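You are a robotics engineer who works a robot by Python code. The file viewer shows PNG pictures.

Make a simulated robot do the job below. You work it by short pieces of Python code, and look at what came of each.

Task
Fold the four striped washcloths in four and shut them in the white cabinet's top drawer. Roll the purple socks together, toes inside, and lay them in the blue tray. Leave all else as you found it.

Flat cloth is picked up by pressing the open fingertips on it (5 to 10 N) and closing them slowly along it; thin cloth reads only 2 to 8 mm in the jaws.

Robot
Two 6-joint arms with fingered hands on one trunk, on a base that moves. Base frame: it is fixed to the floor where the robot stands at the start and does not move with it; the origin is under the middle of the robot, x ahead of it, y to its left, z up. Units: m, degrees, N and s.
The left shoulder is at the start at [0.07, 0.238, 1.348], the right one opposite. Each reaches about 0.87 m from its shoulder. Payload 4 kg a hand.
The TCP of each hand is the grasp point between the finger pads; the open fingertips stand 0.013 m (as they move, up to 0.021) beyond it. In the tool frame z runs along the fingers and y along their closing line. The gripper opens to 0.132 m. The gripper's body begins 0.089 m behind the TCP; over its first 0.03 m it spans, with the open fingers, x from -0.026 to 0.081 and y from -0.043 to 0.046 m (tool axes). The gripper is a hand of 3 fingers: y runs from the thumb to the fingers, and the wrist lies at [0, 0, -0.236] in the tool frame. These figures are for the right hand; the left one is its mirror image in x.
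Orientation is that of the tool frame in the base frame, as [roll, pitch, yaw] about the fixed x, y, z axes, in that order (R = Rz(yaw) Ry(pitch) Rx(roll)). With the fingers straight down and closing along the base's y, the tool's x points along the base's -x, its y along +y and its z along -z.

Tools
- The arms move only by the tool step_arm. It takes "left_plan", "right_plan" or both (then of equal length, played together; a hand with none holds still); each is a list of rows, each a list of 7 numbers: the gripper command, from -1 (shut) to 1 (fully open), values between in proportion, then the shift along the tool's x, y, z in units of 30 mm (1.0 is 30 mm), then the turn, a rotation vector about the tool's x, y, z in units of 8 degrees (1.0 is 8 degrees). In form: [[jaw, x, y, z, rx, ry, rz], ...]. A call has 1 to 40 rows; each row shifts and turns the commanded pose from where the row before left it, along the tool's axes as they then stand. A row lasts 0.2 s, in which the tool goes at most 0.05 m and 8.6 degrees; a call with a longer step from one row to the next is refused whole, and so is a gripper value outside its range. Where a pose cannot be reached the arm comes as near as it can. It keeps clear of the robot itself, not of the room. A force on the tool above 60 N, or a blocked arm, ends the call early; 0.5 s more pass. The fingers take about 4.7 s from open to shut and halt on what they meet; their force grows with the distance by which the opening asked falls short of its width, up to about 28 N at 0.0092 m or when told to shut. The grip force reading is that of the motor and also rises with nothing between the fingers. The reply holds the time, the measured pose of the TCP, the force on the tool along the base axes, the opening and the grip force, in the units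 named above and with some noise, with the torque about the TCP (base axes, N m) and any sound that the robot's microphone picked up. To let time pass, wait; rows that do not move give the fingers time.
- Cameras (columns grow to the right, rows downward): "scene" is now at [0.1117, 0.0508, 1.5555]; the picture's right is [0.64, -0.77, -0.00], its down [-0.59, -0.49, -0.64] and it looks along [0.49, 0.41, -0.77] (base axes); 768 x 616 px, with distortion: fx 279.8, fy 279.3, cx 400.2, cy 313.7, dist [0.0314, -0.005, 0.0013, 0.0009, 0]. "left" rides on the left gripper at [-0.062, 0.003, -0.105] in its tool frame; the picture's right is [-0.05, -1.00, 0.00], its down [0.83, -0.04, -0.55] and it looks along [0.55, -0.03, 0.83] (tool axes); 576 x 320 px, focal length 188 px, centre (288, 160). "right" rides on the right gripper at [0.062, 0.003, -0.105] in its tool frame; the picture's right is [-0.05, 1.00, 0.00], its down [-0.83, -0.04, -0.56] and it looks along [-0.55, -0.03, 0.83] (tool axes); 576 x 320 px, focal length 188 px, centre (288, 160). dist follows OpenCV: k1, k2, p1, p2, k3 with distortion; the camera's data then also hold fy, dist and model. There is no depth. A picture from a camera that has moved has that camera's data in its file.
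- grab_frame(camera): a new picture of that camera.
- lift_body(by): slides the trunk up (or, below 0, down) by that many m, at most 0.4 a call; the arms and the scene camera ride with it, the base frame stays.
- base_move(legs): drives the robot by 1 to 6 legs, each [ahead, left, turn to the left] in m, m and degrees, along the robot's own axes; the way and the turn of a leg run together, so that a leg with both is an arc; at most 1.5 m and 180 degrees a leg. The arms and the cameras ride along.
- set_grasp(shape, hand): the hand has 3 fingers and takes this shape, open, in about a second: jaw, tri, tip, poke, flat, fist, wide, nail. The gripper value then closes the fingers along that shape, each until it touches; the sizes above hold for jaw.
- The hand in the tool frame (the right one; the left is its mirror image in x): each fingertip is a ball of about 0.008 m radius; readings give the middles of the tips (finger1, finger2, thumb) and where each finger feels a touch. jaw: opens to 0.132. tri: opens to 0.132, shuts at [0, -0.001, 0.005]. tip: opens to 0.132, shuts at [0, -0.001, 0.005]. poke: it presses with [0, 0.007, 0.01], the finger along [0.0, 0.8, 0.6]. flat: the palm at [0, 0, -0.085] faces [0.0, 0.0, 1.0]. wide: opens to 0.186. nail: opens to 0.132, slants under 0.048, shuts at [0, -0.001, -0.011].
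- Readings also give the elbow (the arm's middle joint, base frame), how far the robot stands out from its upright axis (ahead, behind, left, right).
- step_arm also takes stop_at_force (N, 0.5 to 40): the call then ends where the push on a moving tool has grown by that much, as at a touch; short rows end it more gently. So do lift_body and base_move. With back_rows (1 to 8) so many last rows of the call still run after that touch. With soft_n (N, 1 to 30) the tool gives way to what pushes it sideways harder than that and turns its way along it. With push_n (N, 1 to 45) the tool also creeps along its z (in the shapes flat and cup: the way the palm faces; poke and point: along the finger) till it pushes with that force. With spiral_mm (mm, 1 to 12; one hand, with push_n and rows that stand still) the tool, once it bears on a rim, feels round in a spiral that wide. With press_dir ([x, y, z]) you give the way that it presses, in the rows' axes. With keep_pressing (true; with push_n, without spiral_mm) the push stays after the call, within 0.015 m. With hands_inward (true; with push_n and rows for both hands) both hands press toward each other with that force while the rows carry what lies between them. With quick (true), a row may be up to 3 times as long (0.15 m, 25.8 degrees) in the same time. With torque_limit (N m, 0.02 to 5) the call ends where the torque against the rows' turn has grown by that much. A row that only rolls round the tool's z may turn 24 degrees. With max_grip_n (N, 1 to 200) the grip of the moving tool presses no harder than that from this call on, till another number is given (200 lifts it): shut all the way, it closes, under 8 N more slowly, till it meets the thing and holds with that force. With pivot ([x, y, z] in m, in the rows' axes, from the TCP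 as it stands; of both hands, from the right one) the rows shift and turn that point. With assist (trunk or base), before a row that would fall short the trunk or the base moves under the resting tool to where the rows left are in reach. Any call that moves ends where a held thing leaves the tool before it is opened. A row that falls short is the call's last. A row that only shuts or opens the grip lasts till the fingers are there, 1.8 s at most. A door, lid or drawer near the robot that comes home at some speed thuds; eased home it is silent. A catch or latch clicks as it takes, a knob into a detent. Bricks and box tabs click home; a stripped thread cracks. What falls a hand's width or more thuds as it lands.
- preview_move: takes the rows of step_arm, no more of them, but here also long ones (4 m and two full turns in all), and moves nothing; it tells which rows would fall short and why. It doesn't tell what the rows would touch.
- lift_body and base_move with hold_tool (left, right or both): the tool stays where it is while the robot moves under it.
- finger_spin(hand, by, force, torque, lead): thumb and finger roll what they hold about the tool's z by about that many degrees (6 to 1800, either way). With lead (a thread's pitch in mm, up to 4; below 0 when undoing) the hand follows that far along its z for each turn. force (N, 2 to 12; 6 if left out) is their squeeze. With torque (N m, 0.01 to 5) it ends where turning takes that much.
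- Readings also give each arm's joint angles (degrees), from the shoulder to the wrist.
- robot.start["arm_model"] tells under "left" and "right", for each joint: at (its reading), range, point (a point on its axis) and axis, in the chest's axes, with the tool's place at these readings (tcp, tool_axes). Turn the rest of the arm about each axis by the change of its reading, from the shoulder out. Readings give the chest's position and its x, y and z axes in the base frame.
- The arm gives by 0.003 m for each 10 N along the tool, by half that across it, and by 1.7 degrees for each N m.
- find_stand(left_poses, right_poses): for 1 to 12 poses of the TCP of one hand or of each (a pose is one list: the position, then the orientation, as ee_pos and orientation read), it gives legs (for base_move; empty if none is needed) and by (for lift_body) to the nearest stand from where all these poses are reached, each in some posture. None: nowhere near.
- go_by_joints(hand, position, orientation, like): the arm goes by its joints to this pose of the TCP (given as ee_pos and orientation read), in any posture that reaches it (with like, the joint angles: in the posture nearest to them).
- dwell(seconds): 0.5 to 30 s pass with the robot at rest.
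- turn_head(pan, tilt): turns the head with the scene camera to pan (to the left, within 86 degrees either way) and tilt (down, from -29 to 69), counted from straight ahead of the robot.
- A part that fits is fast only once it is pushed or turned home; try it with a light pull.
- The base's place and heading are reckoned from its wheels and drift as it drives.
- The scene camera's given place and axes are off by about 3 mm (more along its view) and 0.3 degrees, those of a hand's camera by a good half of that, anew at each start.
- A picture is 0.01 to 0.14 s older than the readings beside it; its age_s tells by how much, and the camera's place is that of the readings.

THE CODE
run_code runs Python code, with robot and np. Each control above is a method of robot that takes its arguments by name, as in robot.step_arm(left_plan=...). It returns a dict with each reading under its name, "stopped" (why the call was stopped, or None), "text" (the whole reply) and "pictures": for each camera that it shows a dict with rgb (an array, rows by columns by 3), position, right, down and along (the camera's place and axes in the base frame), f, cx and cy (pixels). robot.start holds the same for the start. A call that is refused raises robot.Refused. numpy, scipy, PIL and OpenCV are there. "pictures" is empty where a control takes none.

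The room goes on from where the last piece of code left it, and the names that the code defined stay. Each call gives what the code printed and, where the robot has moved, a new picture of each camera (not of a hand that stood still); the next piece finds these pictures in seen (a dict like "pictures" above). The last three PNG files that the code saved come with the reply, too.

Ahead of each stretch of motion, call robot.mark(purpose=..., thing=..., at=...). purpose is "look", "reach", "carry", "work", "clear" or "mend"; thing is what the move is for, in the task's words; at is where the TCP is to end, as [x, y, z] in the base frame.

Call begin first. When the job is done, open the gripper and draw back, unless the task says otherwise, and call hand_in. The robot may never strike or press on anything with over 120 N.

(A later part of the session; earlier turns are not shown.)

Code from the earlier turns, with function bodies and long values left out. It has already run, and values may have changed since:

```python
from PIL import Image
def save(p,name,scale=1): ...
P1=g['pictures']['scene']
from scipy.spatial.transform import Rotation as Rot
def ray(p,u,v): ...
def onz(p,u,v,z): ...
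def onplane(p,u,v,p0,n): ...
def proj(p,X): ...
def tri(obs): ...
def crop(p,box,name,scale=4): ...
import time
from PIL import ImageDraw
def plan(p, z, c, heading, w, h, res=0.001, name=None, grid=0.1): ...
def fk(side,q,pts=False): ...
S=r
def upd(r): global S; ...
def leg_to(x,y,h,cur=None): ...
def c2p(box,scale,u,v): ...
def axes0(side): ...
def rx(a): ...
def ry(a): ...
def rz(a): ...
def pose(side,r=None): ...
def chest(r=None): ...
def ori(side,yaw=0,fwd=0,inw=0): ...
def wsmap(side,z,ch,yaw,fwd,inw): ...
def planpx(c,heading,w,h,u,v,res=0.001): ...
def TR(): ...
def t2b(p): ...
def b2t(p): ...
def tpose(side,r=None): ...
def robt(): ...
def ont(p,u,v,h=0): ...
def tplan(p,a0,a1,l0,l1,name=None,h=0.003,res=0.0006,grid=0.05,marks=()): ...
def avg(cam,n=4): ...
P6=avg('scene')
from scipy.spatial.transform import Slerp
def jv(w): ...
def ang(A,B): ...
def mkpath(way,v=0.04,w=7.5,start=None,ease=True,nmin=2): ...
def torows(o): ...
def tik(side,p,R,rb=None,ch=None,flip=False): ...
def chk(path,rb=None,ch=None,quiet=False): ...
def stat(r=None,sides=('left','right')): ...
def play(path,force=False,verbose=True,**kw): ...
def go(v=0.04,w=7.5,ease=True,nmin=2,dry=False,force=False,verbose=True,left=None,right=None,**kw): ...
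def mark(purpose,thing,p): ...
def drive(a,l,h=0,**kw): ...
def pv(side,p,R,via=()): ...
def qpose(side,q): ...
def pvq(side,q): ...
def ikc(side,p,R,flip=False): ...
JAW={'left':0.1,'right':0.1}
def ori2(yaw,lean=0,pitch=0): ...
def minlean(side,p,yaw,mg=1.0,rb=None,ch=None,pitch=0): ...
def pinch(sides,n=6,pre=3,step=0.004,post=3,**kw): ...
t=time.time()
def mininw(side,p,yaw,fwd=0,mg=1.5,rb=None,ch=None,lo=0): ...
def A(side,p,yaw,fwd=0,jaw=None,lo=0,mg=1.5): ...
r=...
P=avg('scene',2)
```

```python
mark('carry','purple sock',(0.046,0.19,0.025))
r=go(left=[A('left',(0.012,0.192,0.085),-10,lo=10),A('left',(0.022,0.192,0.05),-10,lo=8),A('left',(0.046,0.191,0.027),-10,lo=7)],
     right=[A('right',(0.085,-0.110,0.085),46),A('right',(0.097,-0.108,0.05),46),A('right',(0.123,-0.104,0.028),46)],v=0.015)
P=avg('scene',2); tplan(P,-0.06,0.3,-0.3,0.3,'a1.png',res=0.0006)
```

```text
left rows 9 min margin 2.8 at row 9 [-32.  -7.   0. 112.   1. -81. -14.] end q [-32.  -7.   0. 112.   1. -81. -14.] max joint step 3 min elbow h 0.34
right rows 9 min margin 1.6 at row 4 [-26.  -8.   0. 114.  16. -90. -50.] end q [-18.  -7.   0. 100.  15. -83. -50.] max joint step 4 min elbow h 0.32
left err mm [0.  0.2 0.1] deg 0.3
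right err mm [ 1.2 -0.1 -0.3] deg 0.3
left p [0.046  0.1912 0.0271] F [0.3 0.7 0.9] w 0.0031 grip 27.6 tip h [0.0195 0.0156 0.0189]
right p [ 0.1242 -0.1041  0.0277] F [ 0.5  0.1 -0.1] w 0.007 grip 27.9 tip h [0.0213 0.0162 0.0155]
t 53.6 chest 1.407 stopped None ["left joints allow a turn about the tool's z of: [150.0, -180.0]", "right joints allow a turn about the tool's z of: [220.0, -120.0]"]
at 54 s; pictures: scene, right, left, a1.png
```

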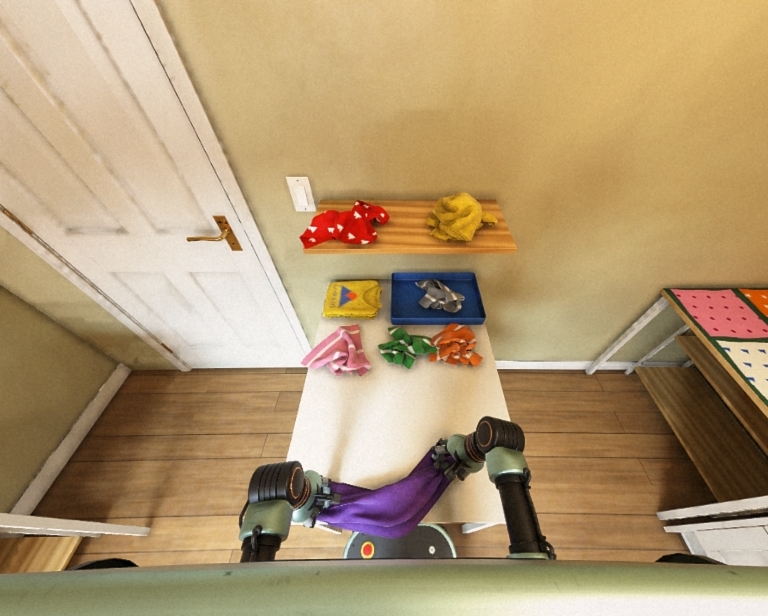

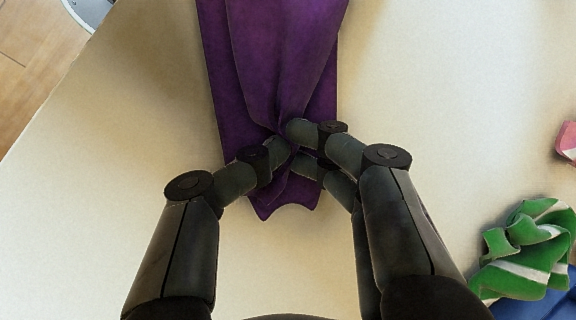

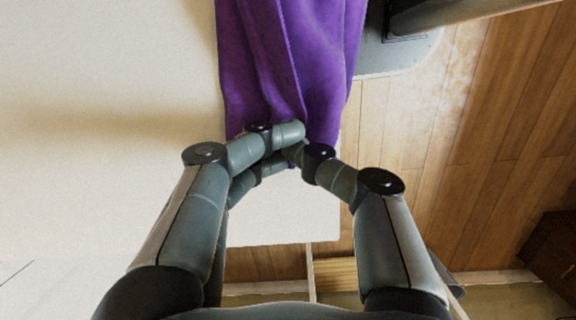

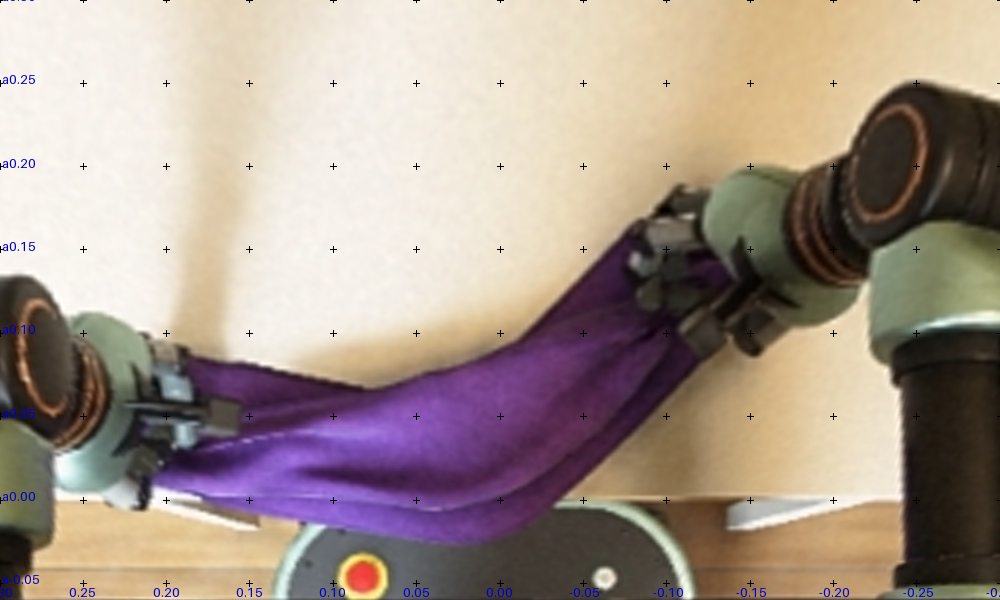

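```python
mark('clear','purple sock',(0.12,0.24,0.14))
r=go(left=[((0.049,0.191,0.024),None,0.02),((0.049,0.191,0.027),None,0.045),((0.06,0.21,0.08),None,0.05),((0.14,0.25,0.14),ori('left',-10,0,10),0.05)],
     right=[((0.123,-0.104,0.025),None,0.02),((0.123,-0.104,0.029),None,0.045),((0.13,-0.14,0.08),None,0.05),((0.17,-0.23,0.14),ori('right',30,0,15),0.05)],v=0.035)
P=avg('scene',3); tplan(P,-0.06,0.66,-0.36,0.36,'a1.png',res=0.0006)
```

```text
left rows 15 min margin 2.9 at row 8 [-32.  -6.   0. 112.   2. -80. -14.] end q [ -16.   14.    0.  121.   24. -103.   -0.] max joint step 6 min elbow h 0.32
right rows 15 min margin 2.2 at row 8 [-18.  -7.   0. 100.  16. -83. -50.] end q [ -10.   17.    0.  115.   32. -101.  -20.] max joint step 7 min elbow h 0.31
left err mm [ 0.9 -0.4 -0.2] deg 0.2
right err mm [-0.1  0.4  0.8] deg 0.5
left p [0.1409 0.2496 0.1398] F [0.4 0.2 0.4] w 0.049 grip 0.1 tip h [0.1296 0.1245 0.1279]
right p [ 0.1699 -0.2296  0.1408] F [ 0.4 -0.   0. ] w 0.049 grip 0.1 tip h [0.1336 0.1292 0.1248]
t 58.4 chest 1.407 stopped None ["left joints allow a turn about the tool's z of: [170.0, -170.0]", "right joints allow a turn about the tool's z of: [190.0, -150.0]"]
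at 58 s; pictures: scene, right, left, a1.png
```

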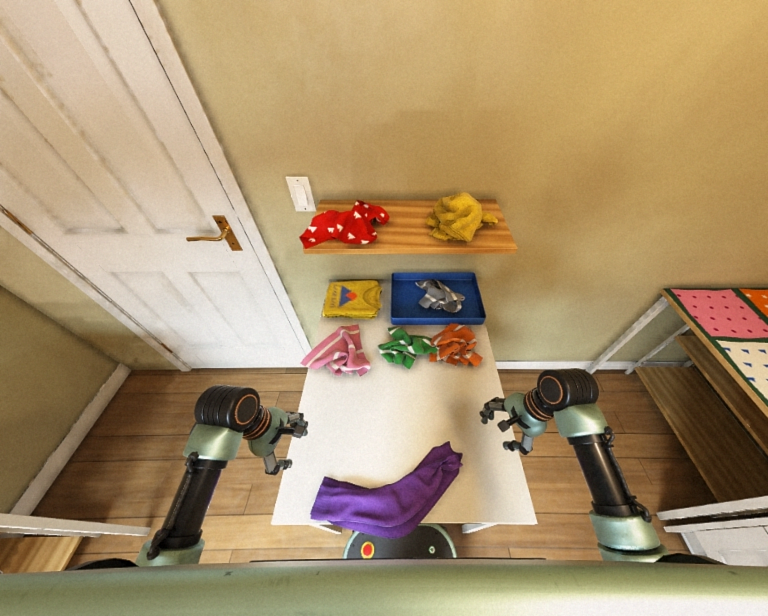

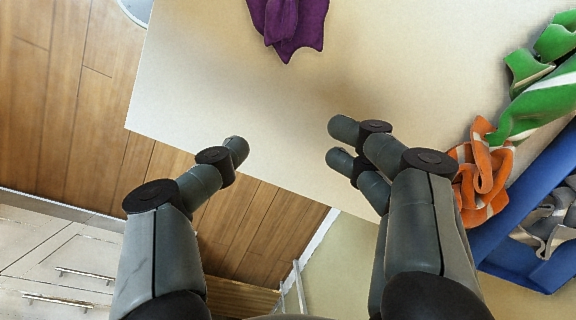

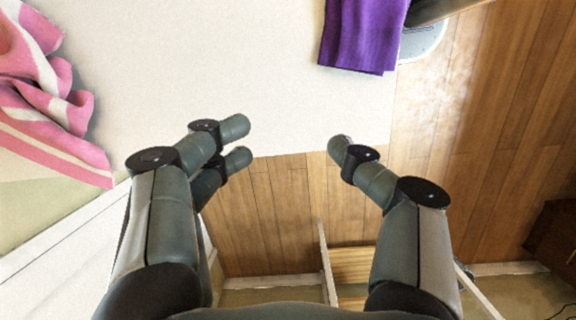

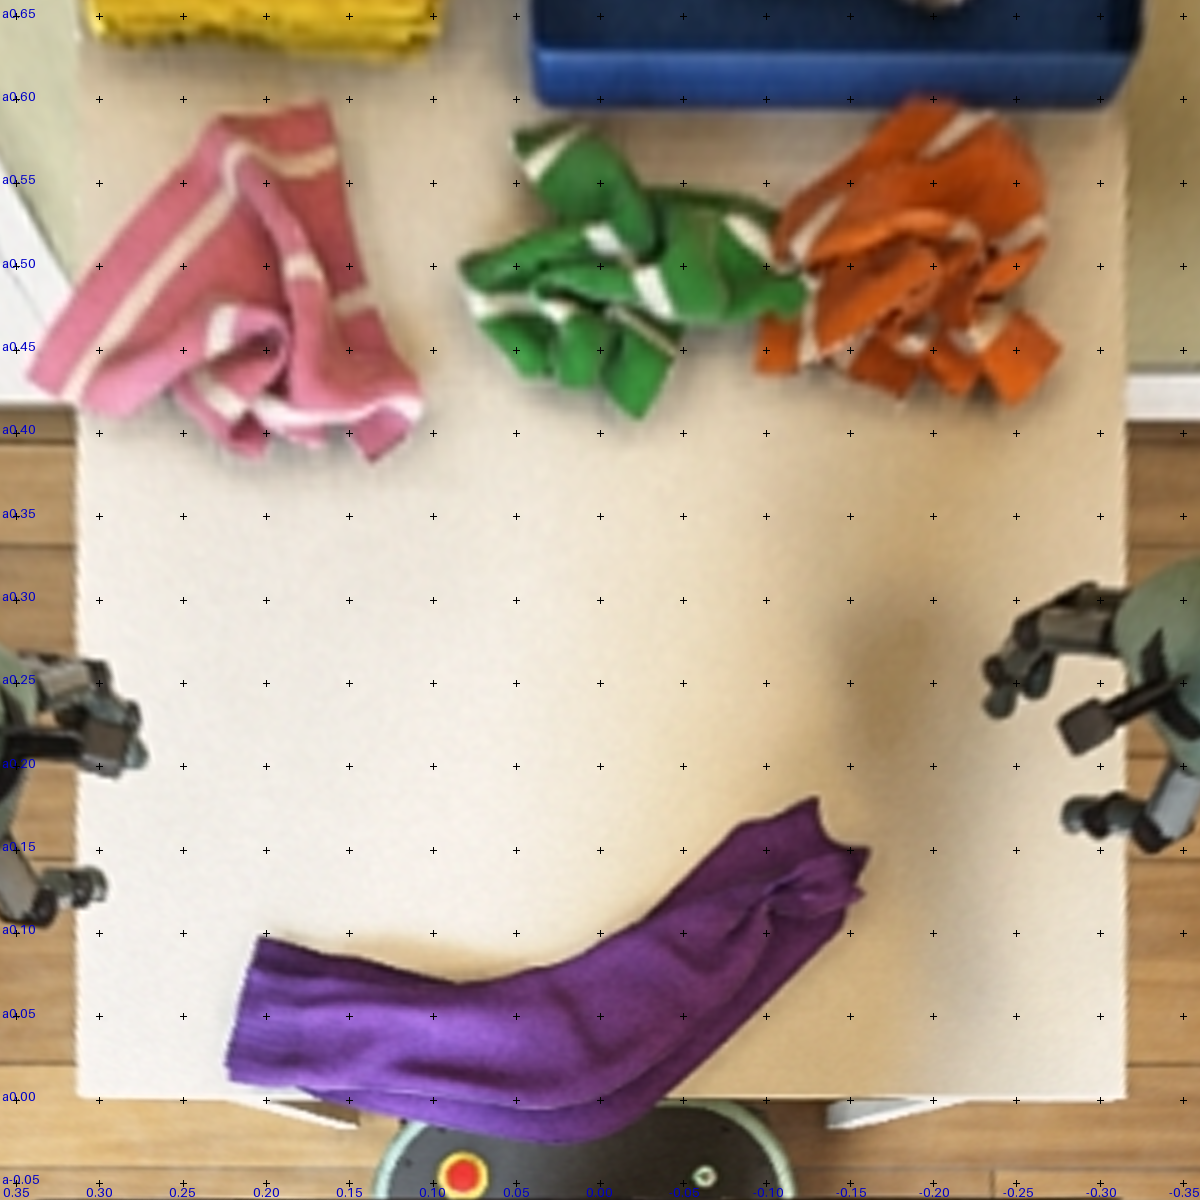

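```python
Ps=avg('scene',4); Lc=avg('left',4); Rc=avg('right',4)
def zoom(p,box,name,scale=6,tick=10,pts=None):
    im=Image.fromarray(np.asarray(p['rgb']).astype(np.uint8)).crop(box)
    im=im.resize((int(im.width*scale),int(im.height*scale)),Image.BICUBIC); d=ImageDraw.Draw(im)
    for u in range(int(np.ceil(box[0]/tick))*tick,box[2],tick):
        x=(u-box[0]+.5)*scale; d.line([x,0,x,8],fill=(0,0,255)); d.text((x+2,8),str(u),fill=(0,0,255),font_size=12)
    for v in range(int(np.ceil(box[1]/tick))*tick,box[3],tick):
        y=(v-box[1]+.5)*scale; d.line([0,y,8,y],fill=(0,0,255)); d.text((10,y-6),str(v),fill=(0,0,255),font_size=12)
    if pts is not None:
        for i,X in enumerate(pts):
            u,v=proj(p,t2b(X))[0]; x,y=(u-box[0]+.5)*scale,(v-box[1]+.5)*scale
            d.ellipse([x-5,y-5,x+5,y+5],outline=(0,255,255),width=2); d.text((x+6,y-6),str(i),fill=(0,160,160),font_size=14)
    if name: im.save(name)
    return im
def ttri(*obs):
    X,e=tri(obs); return b2t(X),np.round(e,1)
zoom(Ps,(295,310,495,390),'a1.png',7)
zoom(Lc,(0,0,140,210),'a2.png',5)
zoom(Rc,(430,0,576,270),'a3.png',4)
```

```text
at 58 s; pictures: a1.png, a2.png, a3.png
```

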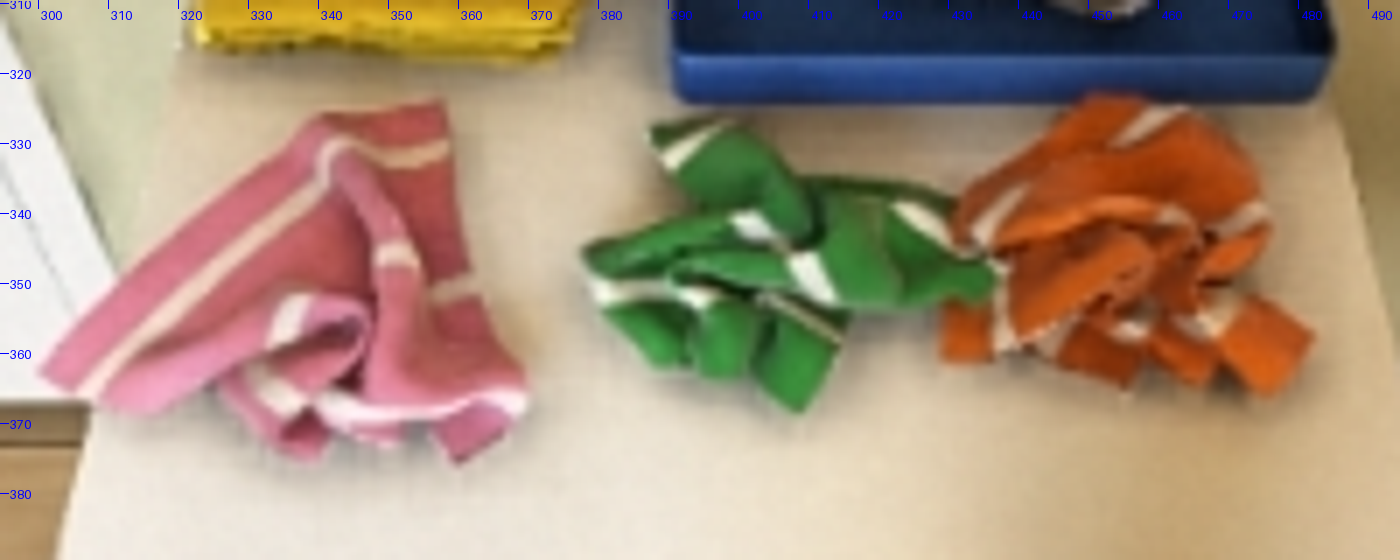

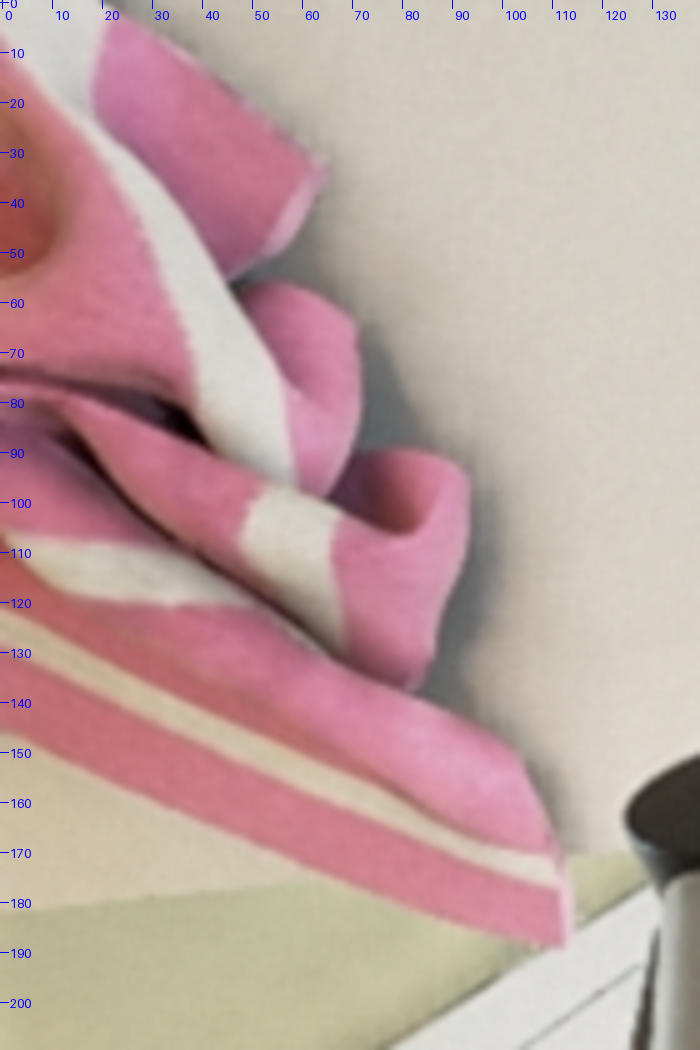

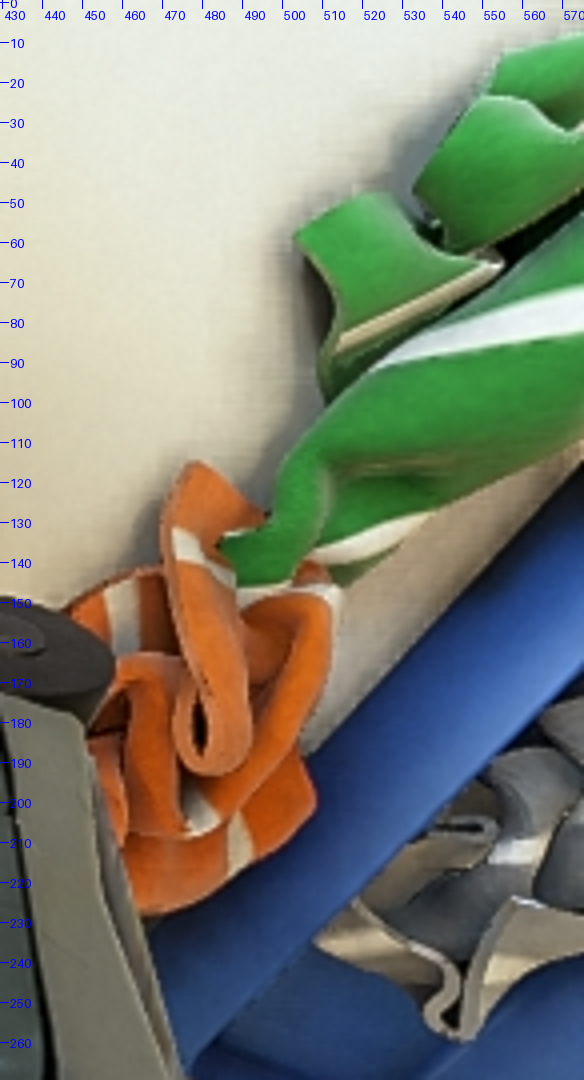

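```python
print('C1',ttri((Ps,300,363),(Lc,113,189)))
print('C1 stripe',ttri((Ps,306.5,366),(Lc,112,174)))
print('edge pt',ttri((Ps,315,368.5),(Lc,103,150)))
print('C3',ttri((Ps,360,376),(Lc,65,33)))
print('C2',ont(Ps,358,324,0.003))
print('table edge',ont(Lc,118,170),ont(Lc,10,181),ont(Ps,306,372),ont(Ps,285,470))
print('green corner',ttri((Ps,409,368.5),(Rc,503,58)))
print('green corner2',ttri((Ps,437,347),(Rc,484,135)))
print('orange corner',ttri((Ps,429,361),(Rc,478,114.5)))
print('shelf FL',ttri((P6,300,213.5),(Ps,303.5,253.5)),'FR',ttri((P6,508,212),(Ps,518,250)))
```

```text
C1 (array([0.429 , 0.3374, 0.0091]), array([1.2, 2.5]))
C1 stripe (array([0.4157, 0.3118, 0.011 ]), array([1.4, 3. ]))
edge pt (array([0.3959, 0.2736, 0.0256]), array([2.5, 5.8]))
C3 (array([0.3761, 0.1349, 0.0139]), array([0.2, 0.5]))
C2 [0.5985 0.1636 0.003 ]
table edge [0.4143 0.306  0.    ] [0.5994 0.3055 0.    ] [0.4001 0.3176 0.    ] [0.1143 0.3106 0.    ]
green corner (array([ 0.409 , -0.0254,  0.0071]), array([0.7, 1.8]))
green corner2 (array([ 0.4854, -0.1184,  0.0045]), array([2.5, 5.6]))
orange corner (array([ 0.4381, -0.0943,  0.0044]), array([0.6, 1.3]))
shelf FL (array([0.5665, 0.2676, 0.3579]), array([0., 0.])) FR (array([ 0.6191, -0.3387,  0.3259]), array([0.8, 0.8]))
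at 58 s; pictures: none, as the robot has not moved
```

```python
def tips(side,r=None):
    r=r or S; p,R=tpose(side,r); return np.array(r[side+'_fingertips'])@R.T+p
i1=zoom(Ps,(255,405,325,485),None,9,pts=tips('left')); i2=zoom(Ps,(470,390,540,470),None,9,pts=tips('right'))
def side_by_side(ims,name):
    W=sum(i.width for i in ims); H=max(i.height for i in ims); o=Image.new('RGB',(W,H)); x=0
    for i in ims: o.paste(i,(x,0)); x+=i.width
    o.save(name)
side_by_side([i1,i2],'a1.png')
side_by_side([zoom(Lc,(200,95,380,195),None,4,tick=20,pts=tips('left')),zoom(Rc,(200,95,380,195),None,4,tick=20,pts=tips('right'))],'a2.png')
print('under-table shelf foot',b2t(onz(P1,327.5,443,0)))
```

```text
under-table shelf foot [ 0.5486 -0.2944 -0.778 ]
at 58 s; pictures: a1.png, a2.png
```

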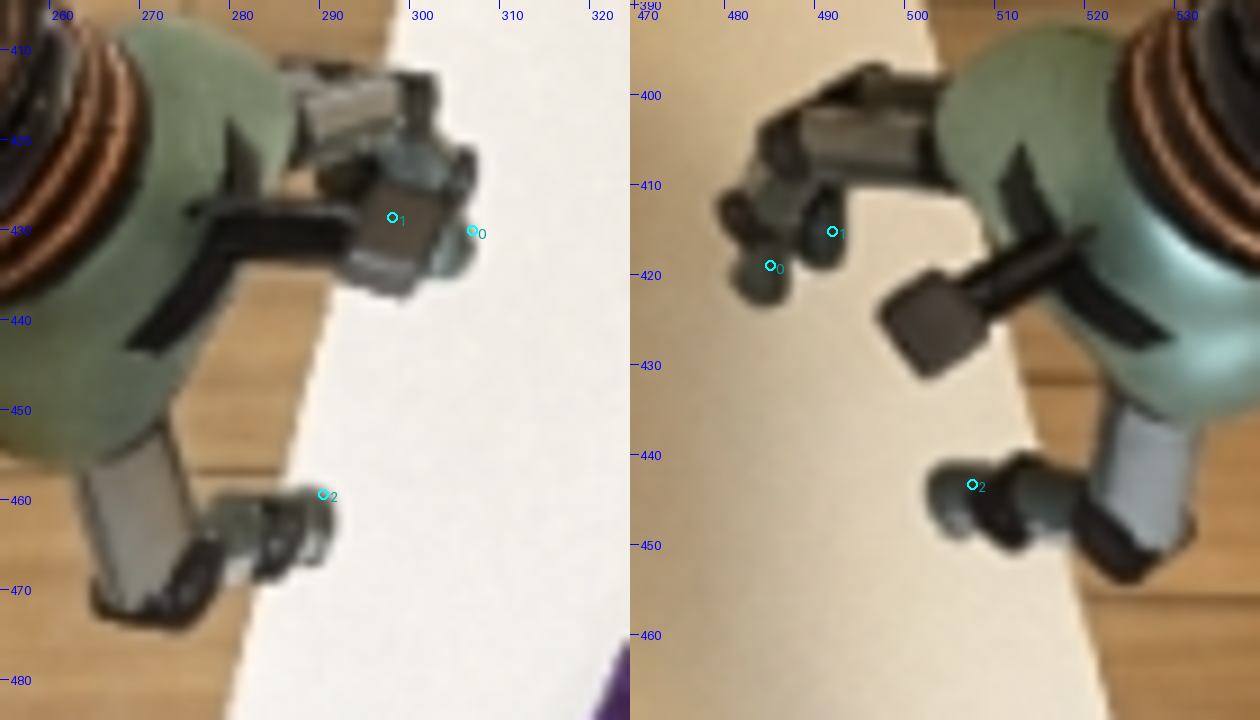

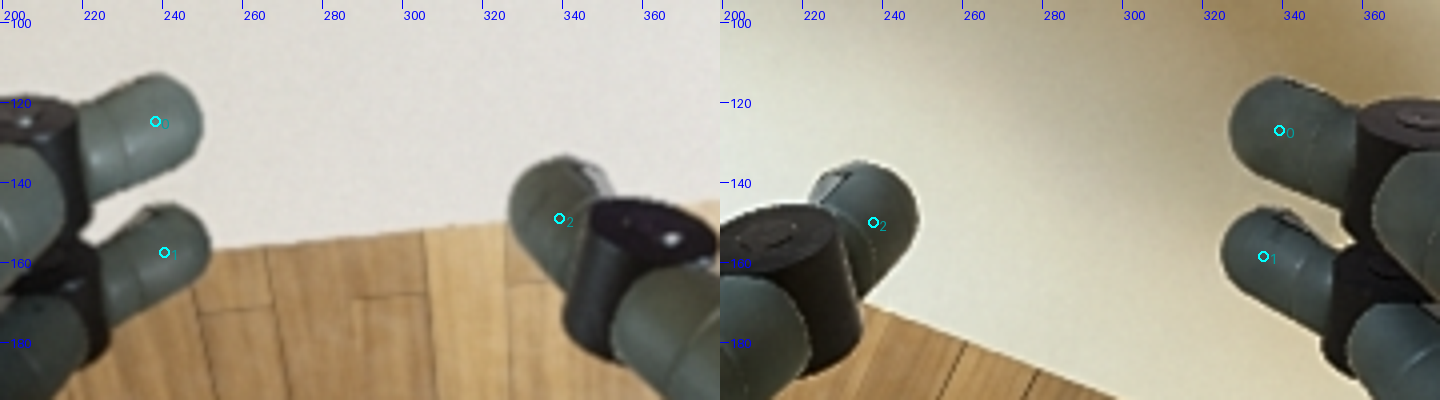

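```python
from scipy.optimize import least_squares
def corr(p,x):
    q=dict(p); M=np.array([p['right'],p['down'],p['along']]).T
    M2=M@Rot.from_rotvec(x[:3]).as_matrix()
    q['right'],q['down'],q['along']=M2.T; q['position']=np.array(p['position'])+M@x[3:]; return q
tl,tr_=tips('left'),tips('right')
K3=[(tl[2],(288.5,462)),(tl[0],(304.3,432.3)),(tr_[0],(484,420.3)),(tr_[1],(490.5,416.5)),(tr_[2],(505.7,445))]
CO=[((300,363),Lc,(113,189)),((360,376),Lc,(65,33)),((409,368.5),Rc,(503,58)),((429,361),Rc,(478,114.5))]
def resid(x):
    q=corr(Ps,x); e=[]
    for X,uv in K3: e+=list((proj(q,t2b(X))[0]-uv)/0.5)
    for uv,c,uv2 in CO:
        X,_=tri([(q,*uv),(c,*uv2)]); e+=list((proj(q,X)[0]-uv)/0.7)+list((proj(c,X)[0]-uv2)/1.5)
    return np.r_[e,x[:3]/0.005,x[3:]/0.003]
sol=least_squares(resid,np.zeros(6),x_scale=0.003); CX=sol.x; print(np.degrees(CX[:3]),CX[3:],np.round(sol.fun,1))
_avg=avg
def avg(cam,n=3):
    p=_avg(cam,n); return corr(p,CX) if cam=='scene' else p
Ps=corr(Ps,CX)
for uv,c,uv2 in CO: print(ttri((Ps,*uv),(c,*uv2)))
print('table edge',ont(Ps,306,372),ont(Ps,285,470),'front corners',ont(Ps,272,524),ont(Ps,538,524))
```

```text
[0.108  0.2558 0.0746] [ 0.0013 -0.0018  0.002 ] [-0.8 -0.3  0.9 -0.2 -0.8  0.3  0.   0.1  0.8 -0.5  0.3 -0.   0.1  0.3  0.1  0.1 -0.1  0.2 -0.1  0.2  0.2  0.3 -0.3  0.4  0.2  0.5  0.4  0.9  0.3
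  0.4 -0.6  0.7]
(array([ 0.4398,  0.3388, -0.0004]), array([0.2, 0.5]))
(array([0.3867, 0.1315, 0.0033]), array([0.1, 0.3]))
(array([ 0.4082, -0.0289,  0.0111]), array([0.2, 0.5]))
(array([ 0.4377, -0.0972,  0.0077]), array([0.3, 0.8]))
table edge [0.4054 0.3121 0.    ] [0.1195 0.3061 0.    ] front corners [0.008  0.3068 0.    ] [ 0.0032 -0.3217  0.    ]
at 58 s; pictures: none, as the robot has not moved
```

```python
for a in (-0.12,-0.09,-0.06):
  for ch in (1.407,1.36):
    rb=np.array([a,0.005,0])
    print(a,ch,[round(tik('left',(0.44,0.318,0.008),ori2(-72,ln,pt),rb,ch)[1]) for ln,pt in [(0,40),(10,40),(20,40),(10,55)]],
      'hang',[round(tik('left',(0.33,0.08,0.38),ori('left',0,f,i),rb,ch)[1]) for f,i in [(0,45),(20,45),(30,50),(20,60),(40,60),(0,70)]])
print(ont(Lc,113,189,0),ont(Lc,112,174,0.004),ont(Lc,50,164,0.004),ont(Ps,320,341,0.004),ont(Ps,315,368.5,0.01))
```

```text
-0.12 1.407 [-36, -15, 12, -57] hang [-5, 6, 15, 22, 19, 19]
-0.12 1.36 [5, 24, 32, -25] hang [-9, 1, 12, 19, 15, 19]
-0.09 1.407 [-16, 15, 25, -40] hang [-6, 6, 9, 18, 14, 21]
-0.09 1.36 [23, 33, 33, 3] hang [-10, 0, 6, 15, 10, 21]
-0.06 1.407 [14, 27, 32, -23] hang [-7, 5, 4, 13, 9, 24]
-0.06 1.36 [34, 35, 35, 20] hang [-11, -1, 1, 9, 4, 20]
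[0.4393 0.3378 0.    ] [0.4225 0.31   0.004 ] [0.5086 0.2834 0.004 ] [0.5265 0.2867 0.004 ] [0.4124 0.2816 0.01  ]
at 58 s; pictures: none, as the robot has not moved
```

```python
mark('reach','pink striped washcloth',(0.44,0.318,0.01))
drive(-0.085,0.0,0)
Rg=ori2(-84,14,42); G=np.array([0.442,0.316,0.008])
print(Rg.T)
r=go(left=[((0.36,0.34,0.10),Slerp([0,1],Rot.from_matrix([tpose('left')[1],Rg]))(0.7).as_matrix(),0.045),(G-0.05*Rg[:,2],Rg,0.045)])
Lc=avg('left',3); Ps=avg('scene',3)
zoom(Lc,(150,40,450,280),'a1.png',4,tick=20,pts=[G,(0.4395,0.338,0)])
```

```text
robot at [-0.0845 -0.0029 -0.2   ] None
[[ 0.965   0.1014  0.2419]
 [-0.0833 -0.756   0.6493]
 [ 0.2487 -0.6467 -0.7211]]
left rows 14 min margin 12.0 at row 14 [  25.   27.    0.   32.   73.  -73. -133.] end q [  25.   27.    0.   32.   73.  -73. -133.] max joint step 15 min elbow h 0.32
left err mm [-0.4 -0.   0.9] deg 0.3
left p [0.4292 0.3483 0.045 ] F [2.  1.6 1.2] w 0.0445 grip 0.0 tip h [0.0492 0.0561 0.013 ]
t 63.4 chest 1.407 stopped None ["left joints allow a turn about the tool's z of: [40.0, -300.0]"]
at 63 s; pictures: scene, right, left, a1.png
```

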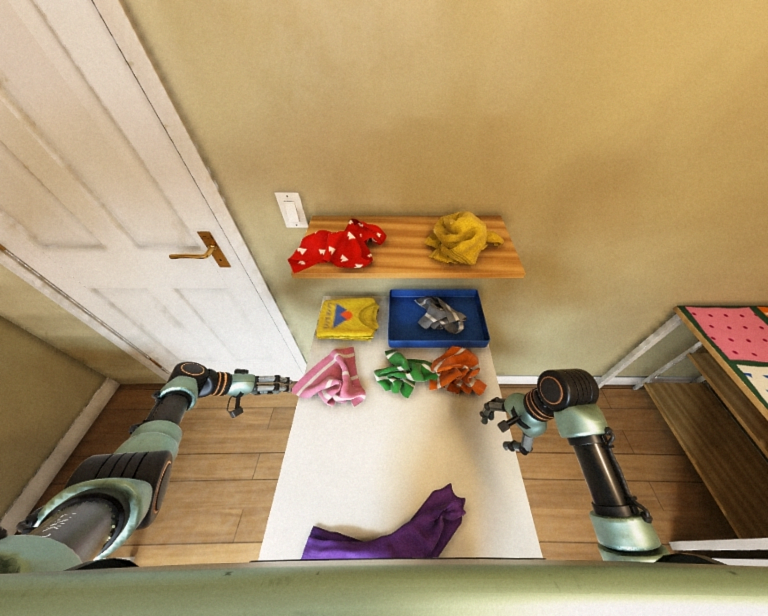

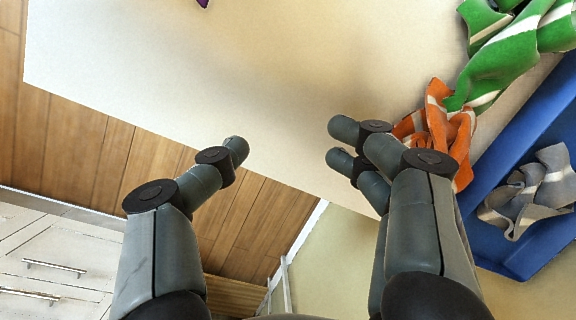

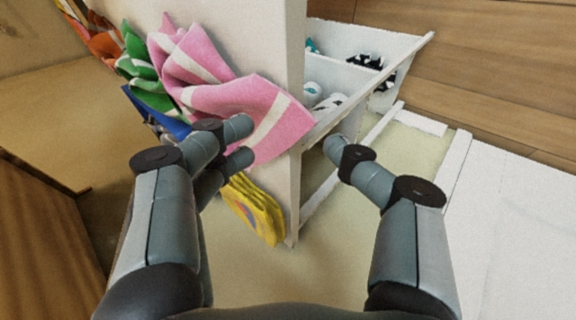

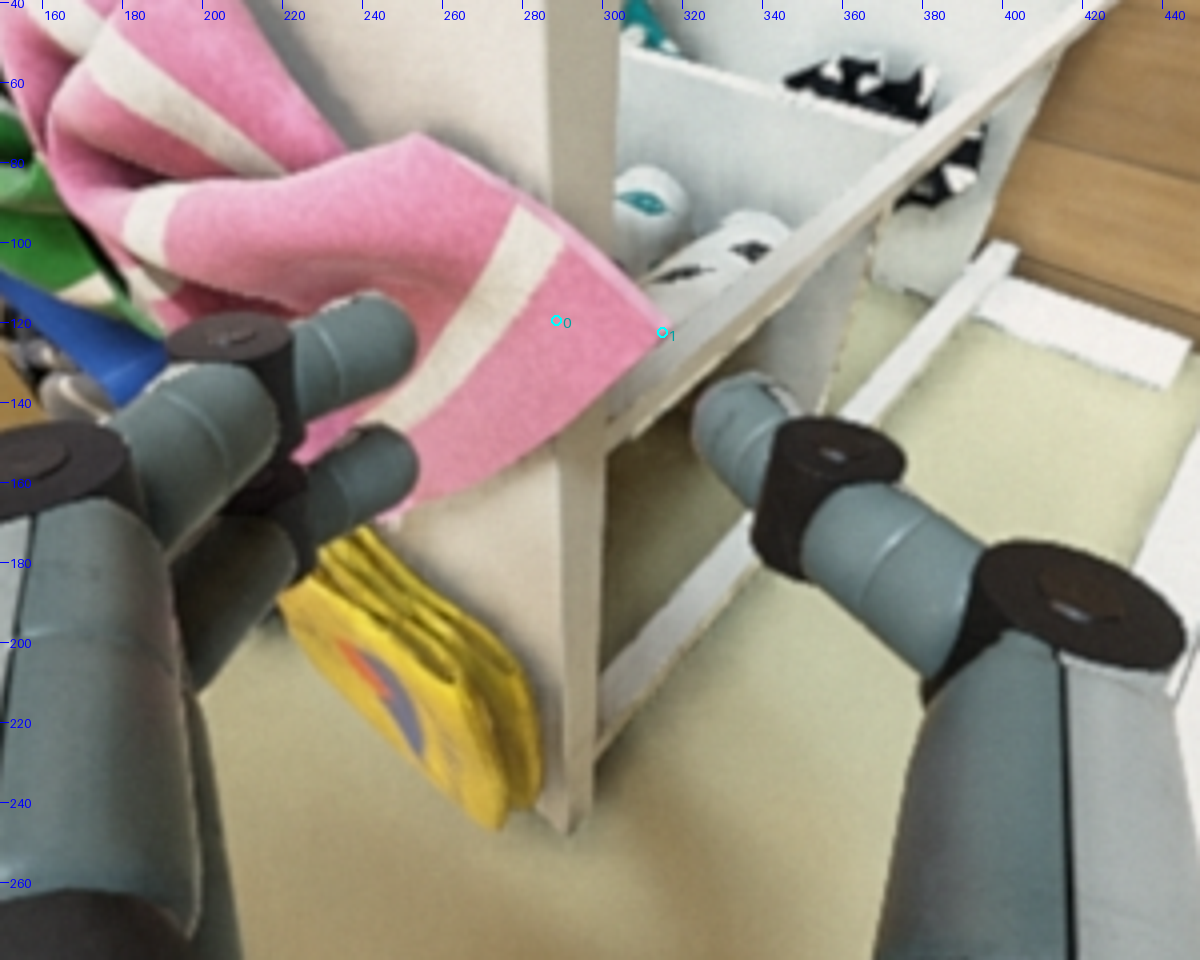

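```python
def shut(sides,n=12,rows=2,**kw):
    r=upd(robot.step_arm(**{s+'_plan':[[-1,0,0,0,0,0,0]]*rows for s in sides},max_grip_n=n,**kw))
    for s in sides: JAW[s]=0
    stat(r,sides); return r
G=np.array([0.441,0.317,0.007])
t=time.time()
r=go(left=[(G-0.025*Rg[:,2]-0.004*Rg[:,1],Rg,0.052),(G,Rg,0.052)],v=0.012)
r=shut(('left',)); print(time.time()-t, r['left_fingertips'])
```

```text
left rows 7 min margin -19.0 at row 7 None end q None max joint step 5 min elbow h 0.38
left rows 7 min margin -19.0 at row 7 None end q None max joint step 5 min elbow h 0.38
Traceback (most recent call last):
  File "code33", line 8, in <module>
    r=go(left=[(G-0.025*Rg[:,2]-0.004*Rg[:,1],Rg,0.052),(G,Rg,0.052)],v=0.012)
  File "code14", line 83, in go
    return play(path,force=force,verbose=verbose,**kw)
  File "code14", line 68, in play
    chk(path); raise RuntimeError('path not feasible')
               ^^^^^^^^^^^^^^^^^^^^^^^^^^^^^^^^^^^^^^^
RuntimeError: path not feasible
at 63 s; pictures: none, as the robot has not moved
```

```python
upd(robot.lift_body(by=-0.037)); stat()
t=time.time()
r=go(left=[(G,Rg,0.047)],v=0.01)
r=shut(('left',)); print(time.time()-t, r['left_fingertips'])
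```

```text
left p [0.4289 0.349  0.0069] F [1.7 1.9 1. ] w 0.0445 grip 0.0 tip h [ 0.0111  0.0179 -0.0251]
right p [ 0.2706 -0.2376  0.1042] F [ 0.2 -0.  -0.1] w 0.0493 grip 0.0 tip h [0.097  0.0926 0.0881]
t 64.3 chest 1.369 stopped None []
left rows 6 min margin 12.9 at row 1 [  25.   26.    0.   33.   73.  -73. -132.] end q [  24.   24.    0.   37.   71.  -72. -128.] max joint step 1 min elbow h 0.34
left err mm [-0.4 -0.4  0.8] deg 0.3
left p [0.4406 0.3166 0.0078] F [1.7 2.3 0.6] w 0.0459 grip 0.1 tip h [ 0.0122  0.0189 -0.024 ]
t 65.9 chest 1.370 stopped None ["left joints allow a turn about the tool's z of: [40.0, -290.0]"]
left p [0.4409 0.3167 0.0095] F [2.1 1.9 5.2] w 0.0 grip 5.0 tip h [ 0.0041  0.0067 -0.0043]
t 68.6 chest 1.370 stopped None ['left_mean force: [-1.86, 1.61, 2.82]', 'left_touch: [-, -, [-0.0015, 0.0018, 0.0118]]', 'right_mean force: [0.03, 0.28, 0.1]', "left joints allow a turn about the tool's z of: [40.0, -290.0]"]
17.0981867313385 [[-0.013, 0.015, 0.0055], [0.012, 0.0098, 0.0057], [0.0002, -0.0032, 0.0053]]
at 69 s; pictures: scene, right, left
```

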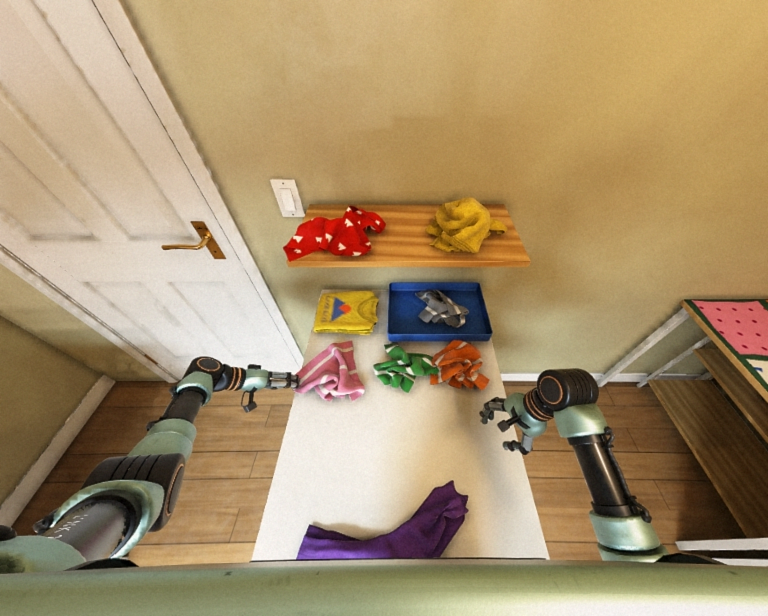

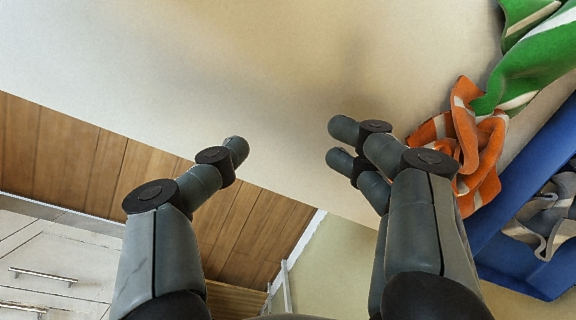

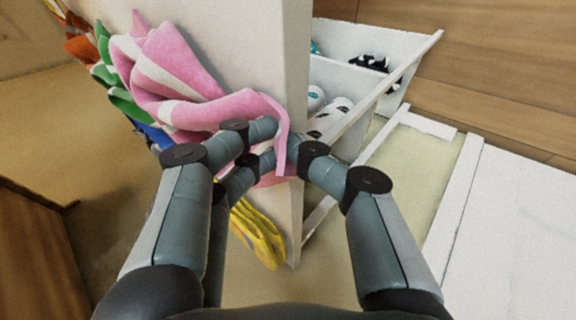

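```python
def mix(Ra,Rb,k): return Slerp([0,1],Rot.from_matrix([Ra,Rb]))(k).as_matrix()
Rh=ori('left',0,20,55)
mark('work','pink striped washcloth',(0.32,0.09,0.36))
t=time.time()
r=go(left=[((0.44,0.318,0.03),Rg),((0.40,0.29,0.15),mix(Rg,Rh,0.3)),((0.34,0.20,0.30),mix(Rg,Rh,0.7)),((0.32,0.09,0.36),Rh)],v=[0.012,0.03,0.035,0.03])
print(time.time()-t, r['left_fingertips'])
Ps=avg('scene',3); zoom(Ps,(250,280,520,540),'a1.png',4,tick=20)
```

```text
left rows 18 min margin 11.8 at row 18 [  3.  23.   0. 132.  76. -90.  27.] end q [  3.  23.   0. 132.  76. -90.  27.] max joint step 11 min elbow h 0.30
left err mm [ 0.8 -2.2 -2.3] deg 0.4
left p [0.3208 0.0878 0.3577] F [ 2.5  3.1 -0.2] w 0.0 grip 11.6 tip h [0.36   0.3408 0.347 ]
t 72.6 chest 1.370 stopped None ["left joints allow a turn about the tool's z of: [200.0, -140.0]"]
17.129582405090332 [[-0.0117, 0.0112, 0.0048], [0.012, 0.0098, 0.0057], [0.0001, -0.002, 0.0036]]
at 73 s; pictures: scene, left, a1.png
```

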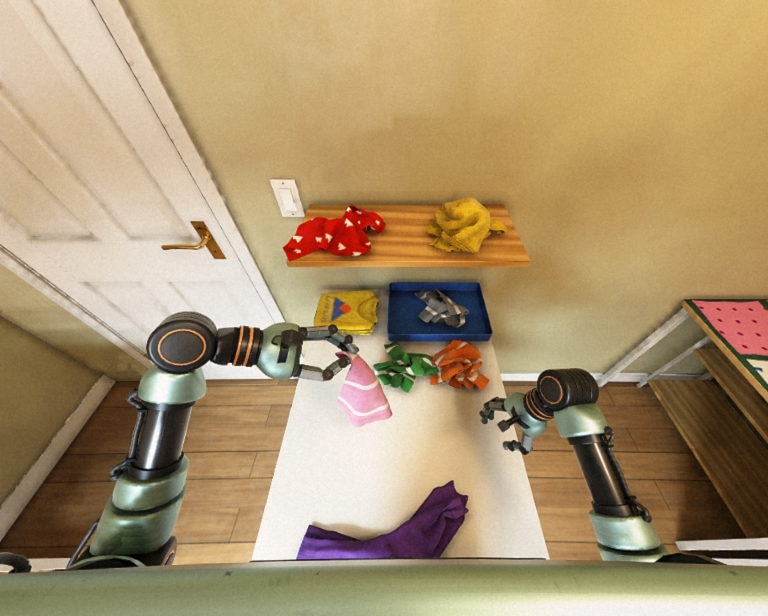

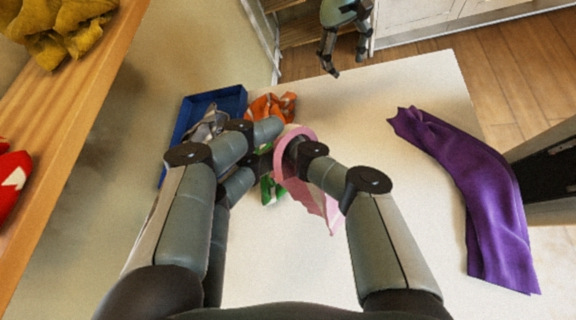

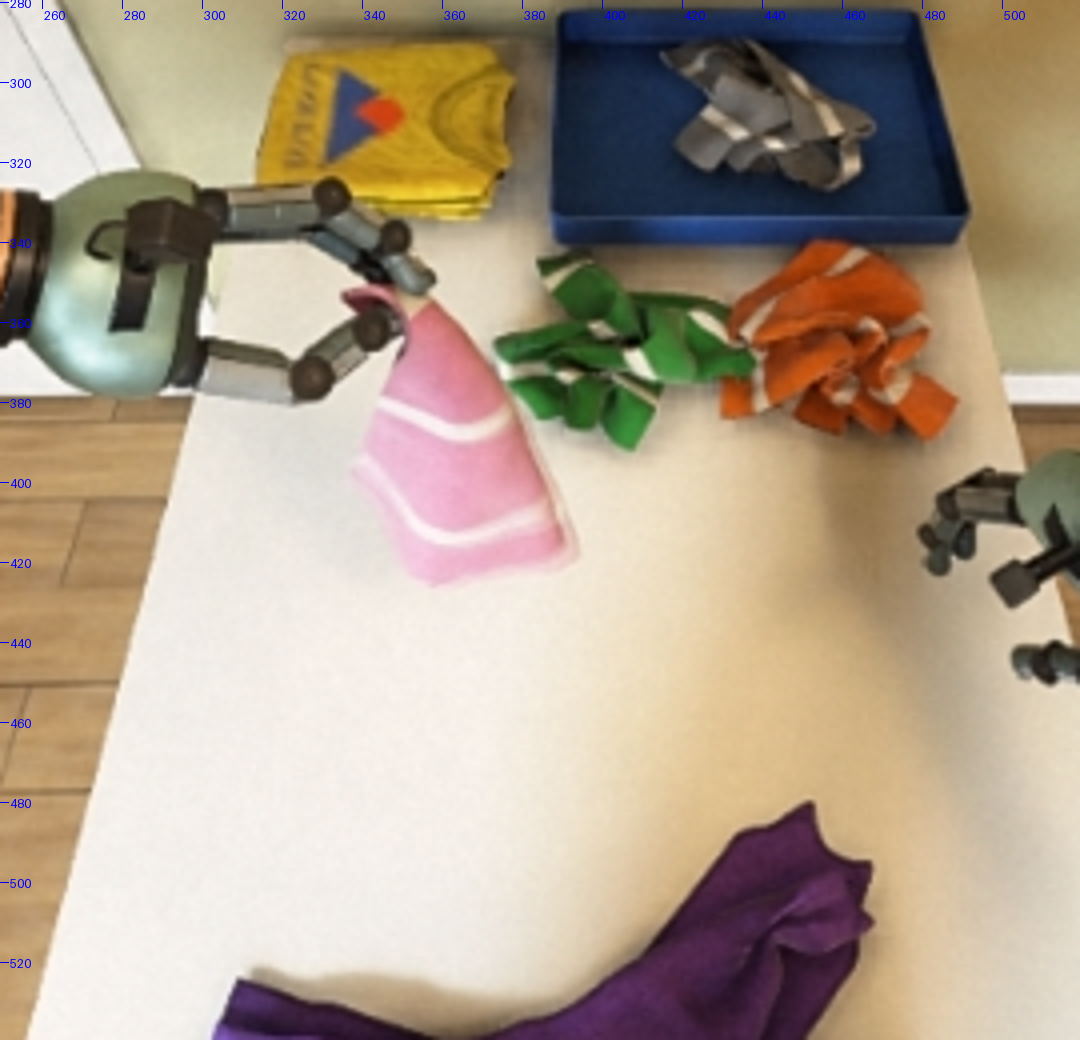

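```python
Ps=avg('scene',2); Lc=avg('left',2); Rc=avg('right',2)
side_by_side([zoom(Ps,(320,335,410,435),None,7),zoom(Lc,(250,110,360,250),None,5)],'a1.png'); save(Rc,'a2.png',2)
print(b2t(Ps['position']))
```

```text
[ 0.0497 -0.0032  0.8   ]
at 78 s; pictures: a1.png, a2.png
```

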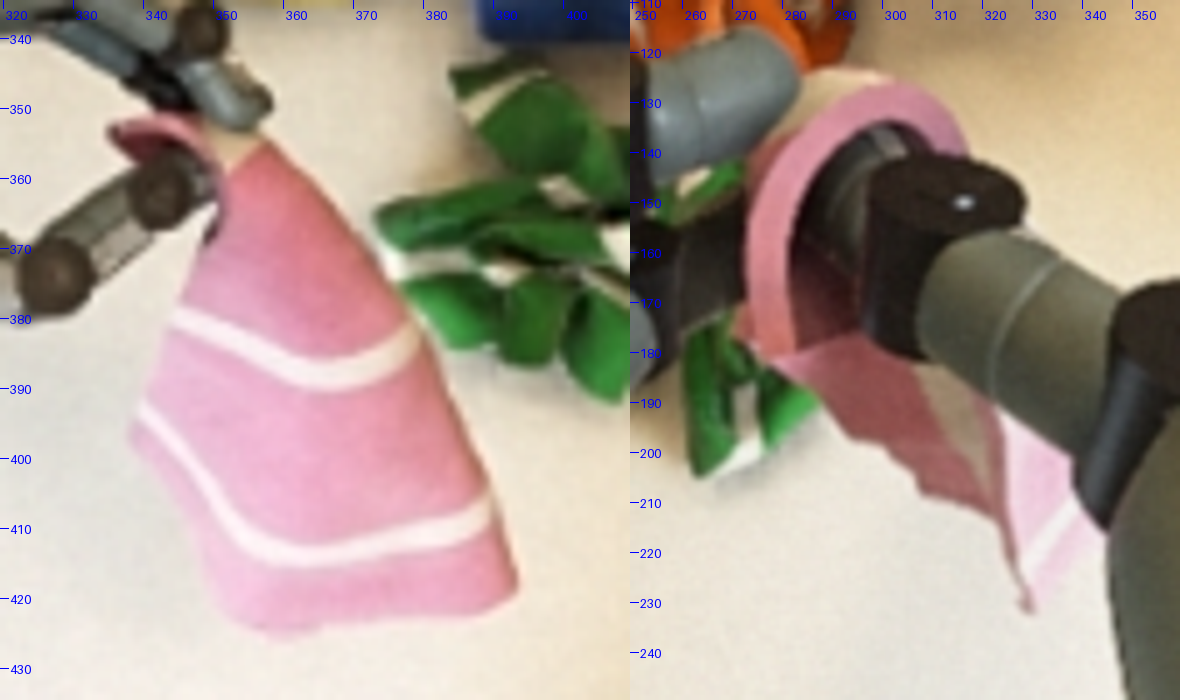

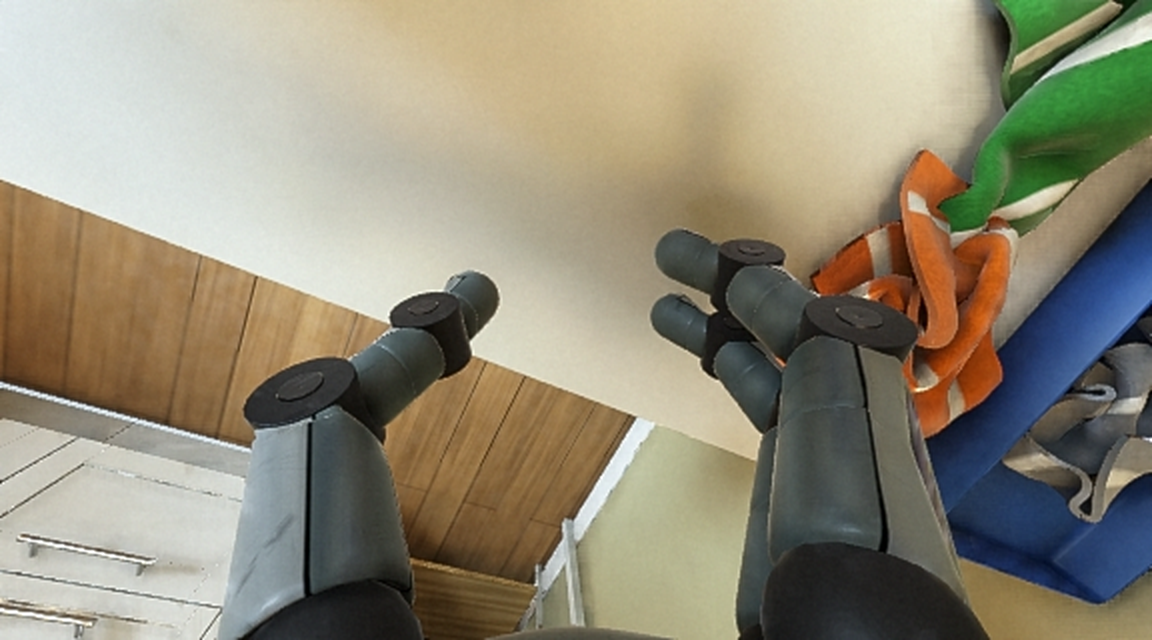

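```python
print('C4',ttri((Ps,338,398),(Lc,330.5,232)))
print('stripe3',ttri((Ps,339.5,392.5),(Lc,327,222)))
print('C1',ttri((Ps,335,353.5),(Lc,278,182)))
p,R=tpose('left')
def atdist(cam,u,v,c,d):
    o,dr=ray(cam,u,v); o=b2t(o); dr=dr@TR(); b=dr@(o-c); D=b*b-((o-c)@(o-c)-d*d)
    return o+dr*(-b+np.sqrt(max(D,0)))
for uv in [(357,425),(392,419),(375,422)]: print(uv,atdist(Ps,*uv,p,0.235),atdist(Ps,*uv,p,0.27))
```

```text
C4 (array([0.315 , 0.1351, 0.1885]), array([0.3, 0.6]))
stripe3 (array([0.3144, 0.1254, 0.2204]), array([0.3, 0.6]))
C1 (array([0.324 , 0.1121, 0.3637]), array([0.3, 0.9]))
(357, 425) [0.276  0.0948 0.1271] [0.2885 0.1002 0.0899]
(392, 419) [0.2854 0.0127 0.1379] [0.2992 0.0136 0.099 ]
(375, 422) [0.282  0.0529 0.1286] [0.2951 0.056  0.0908]
at 78 s; pictures: none, as the robot has not moved
```

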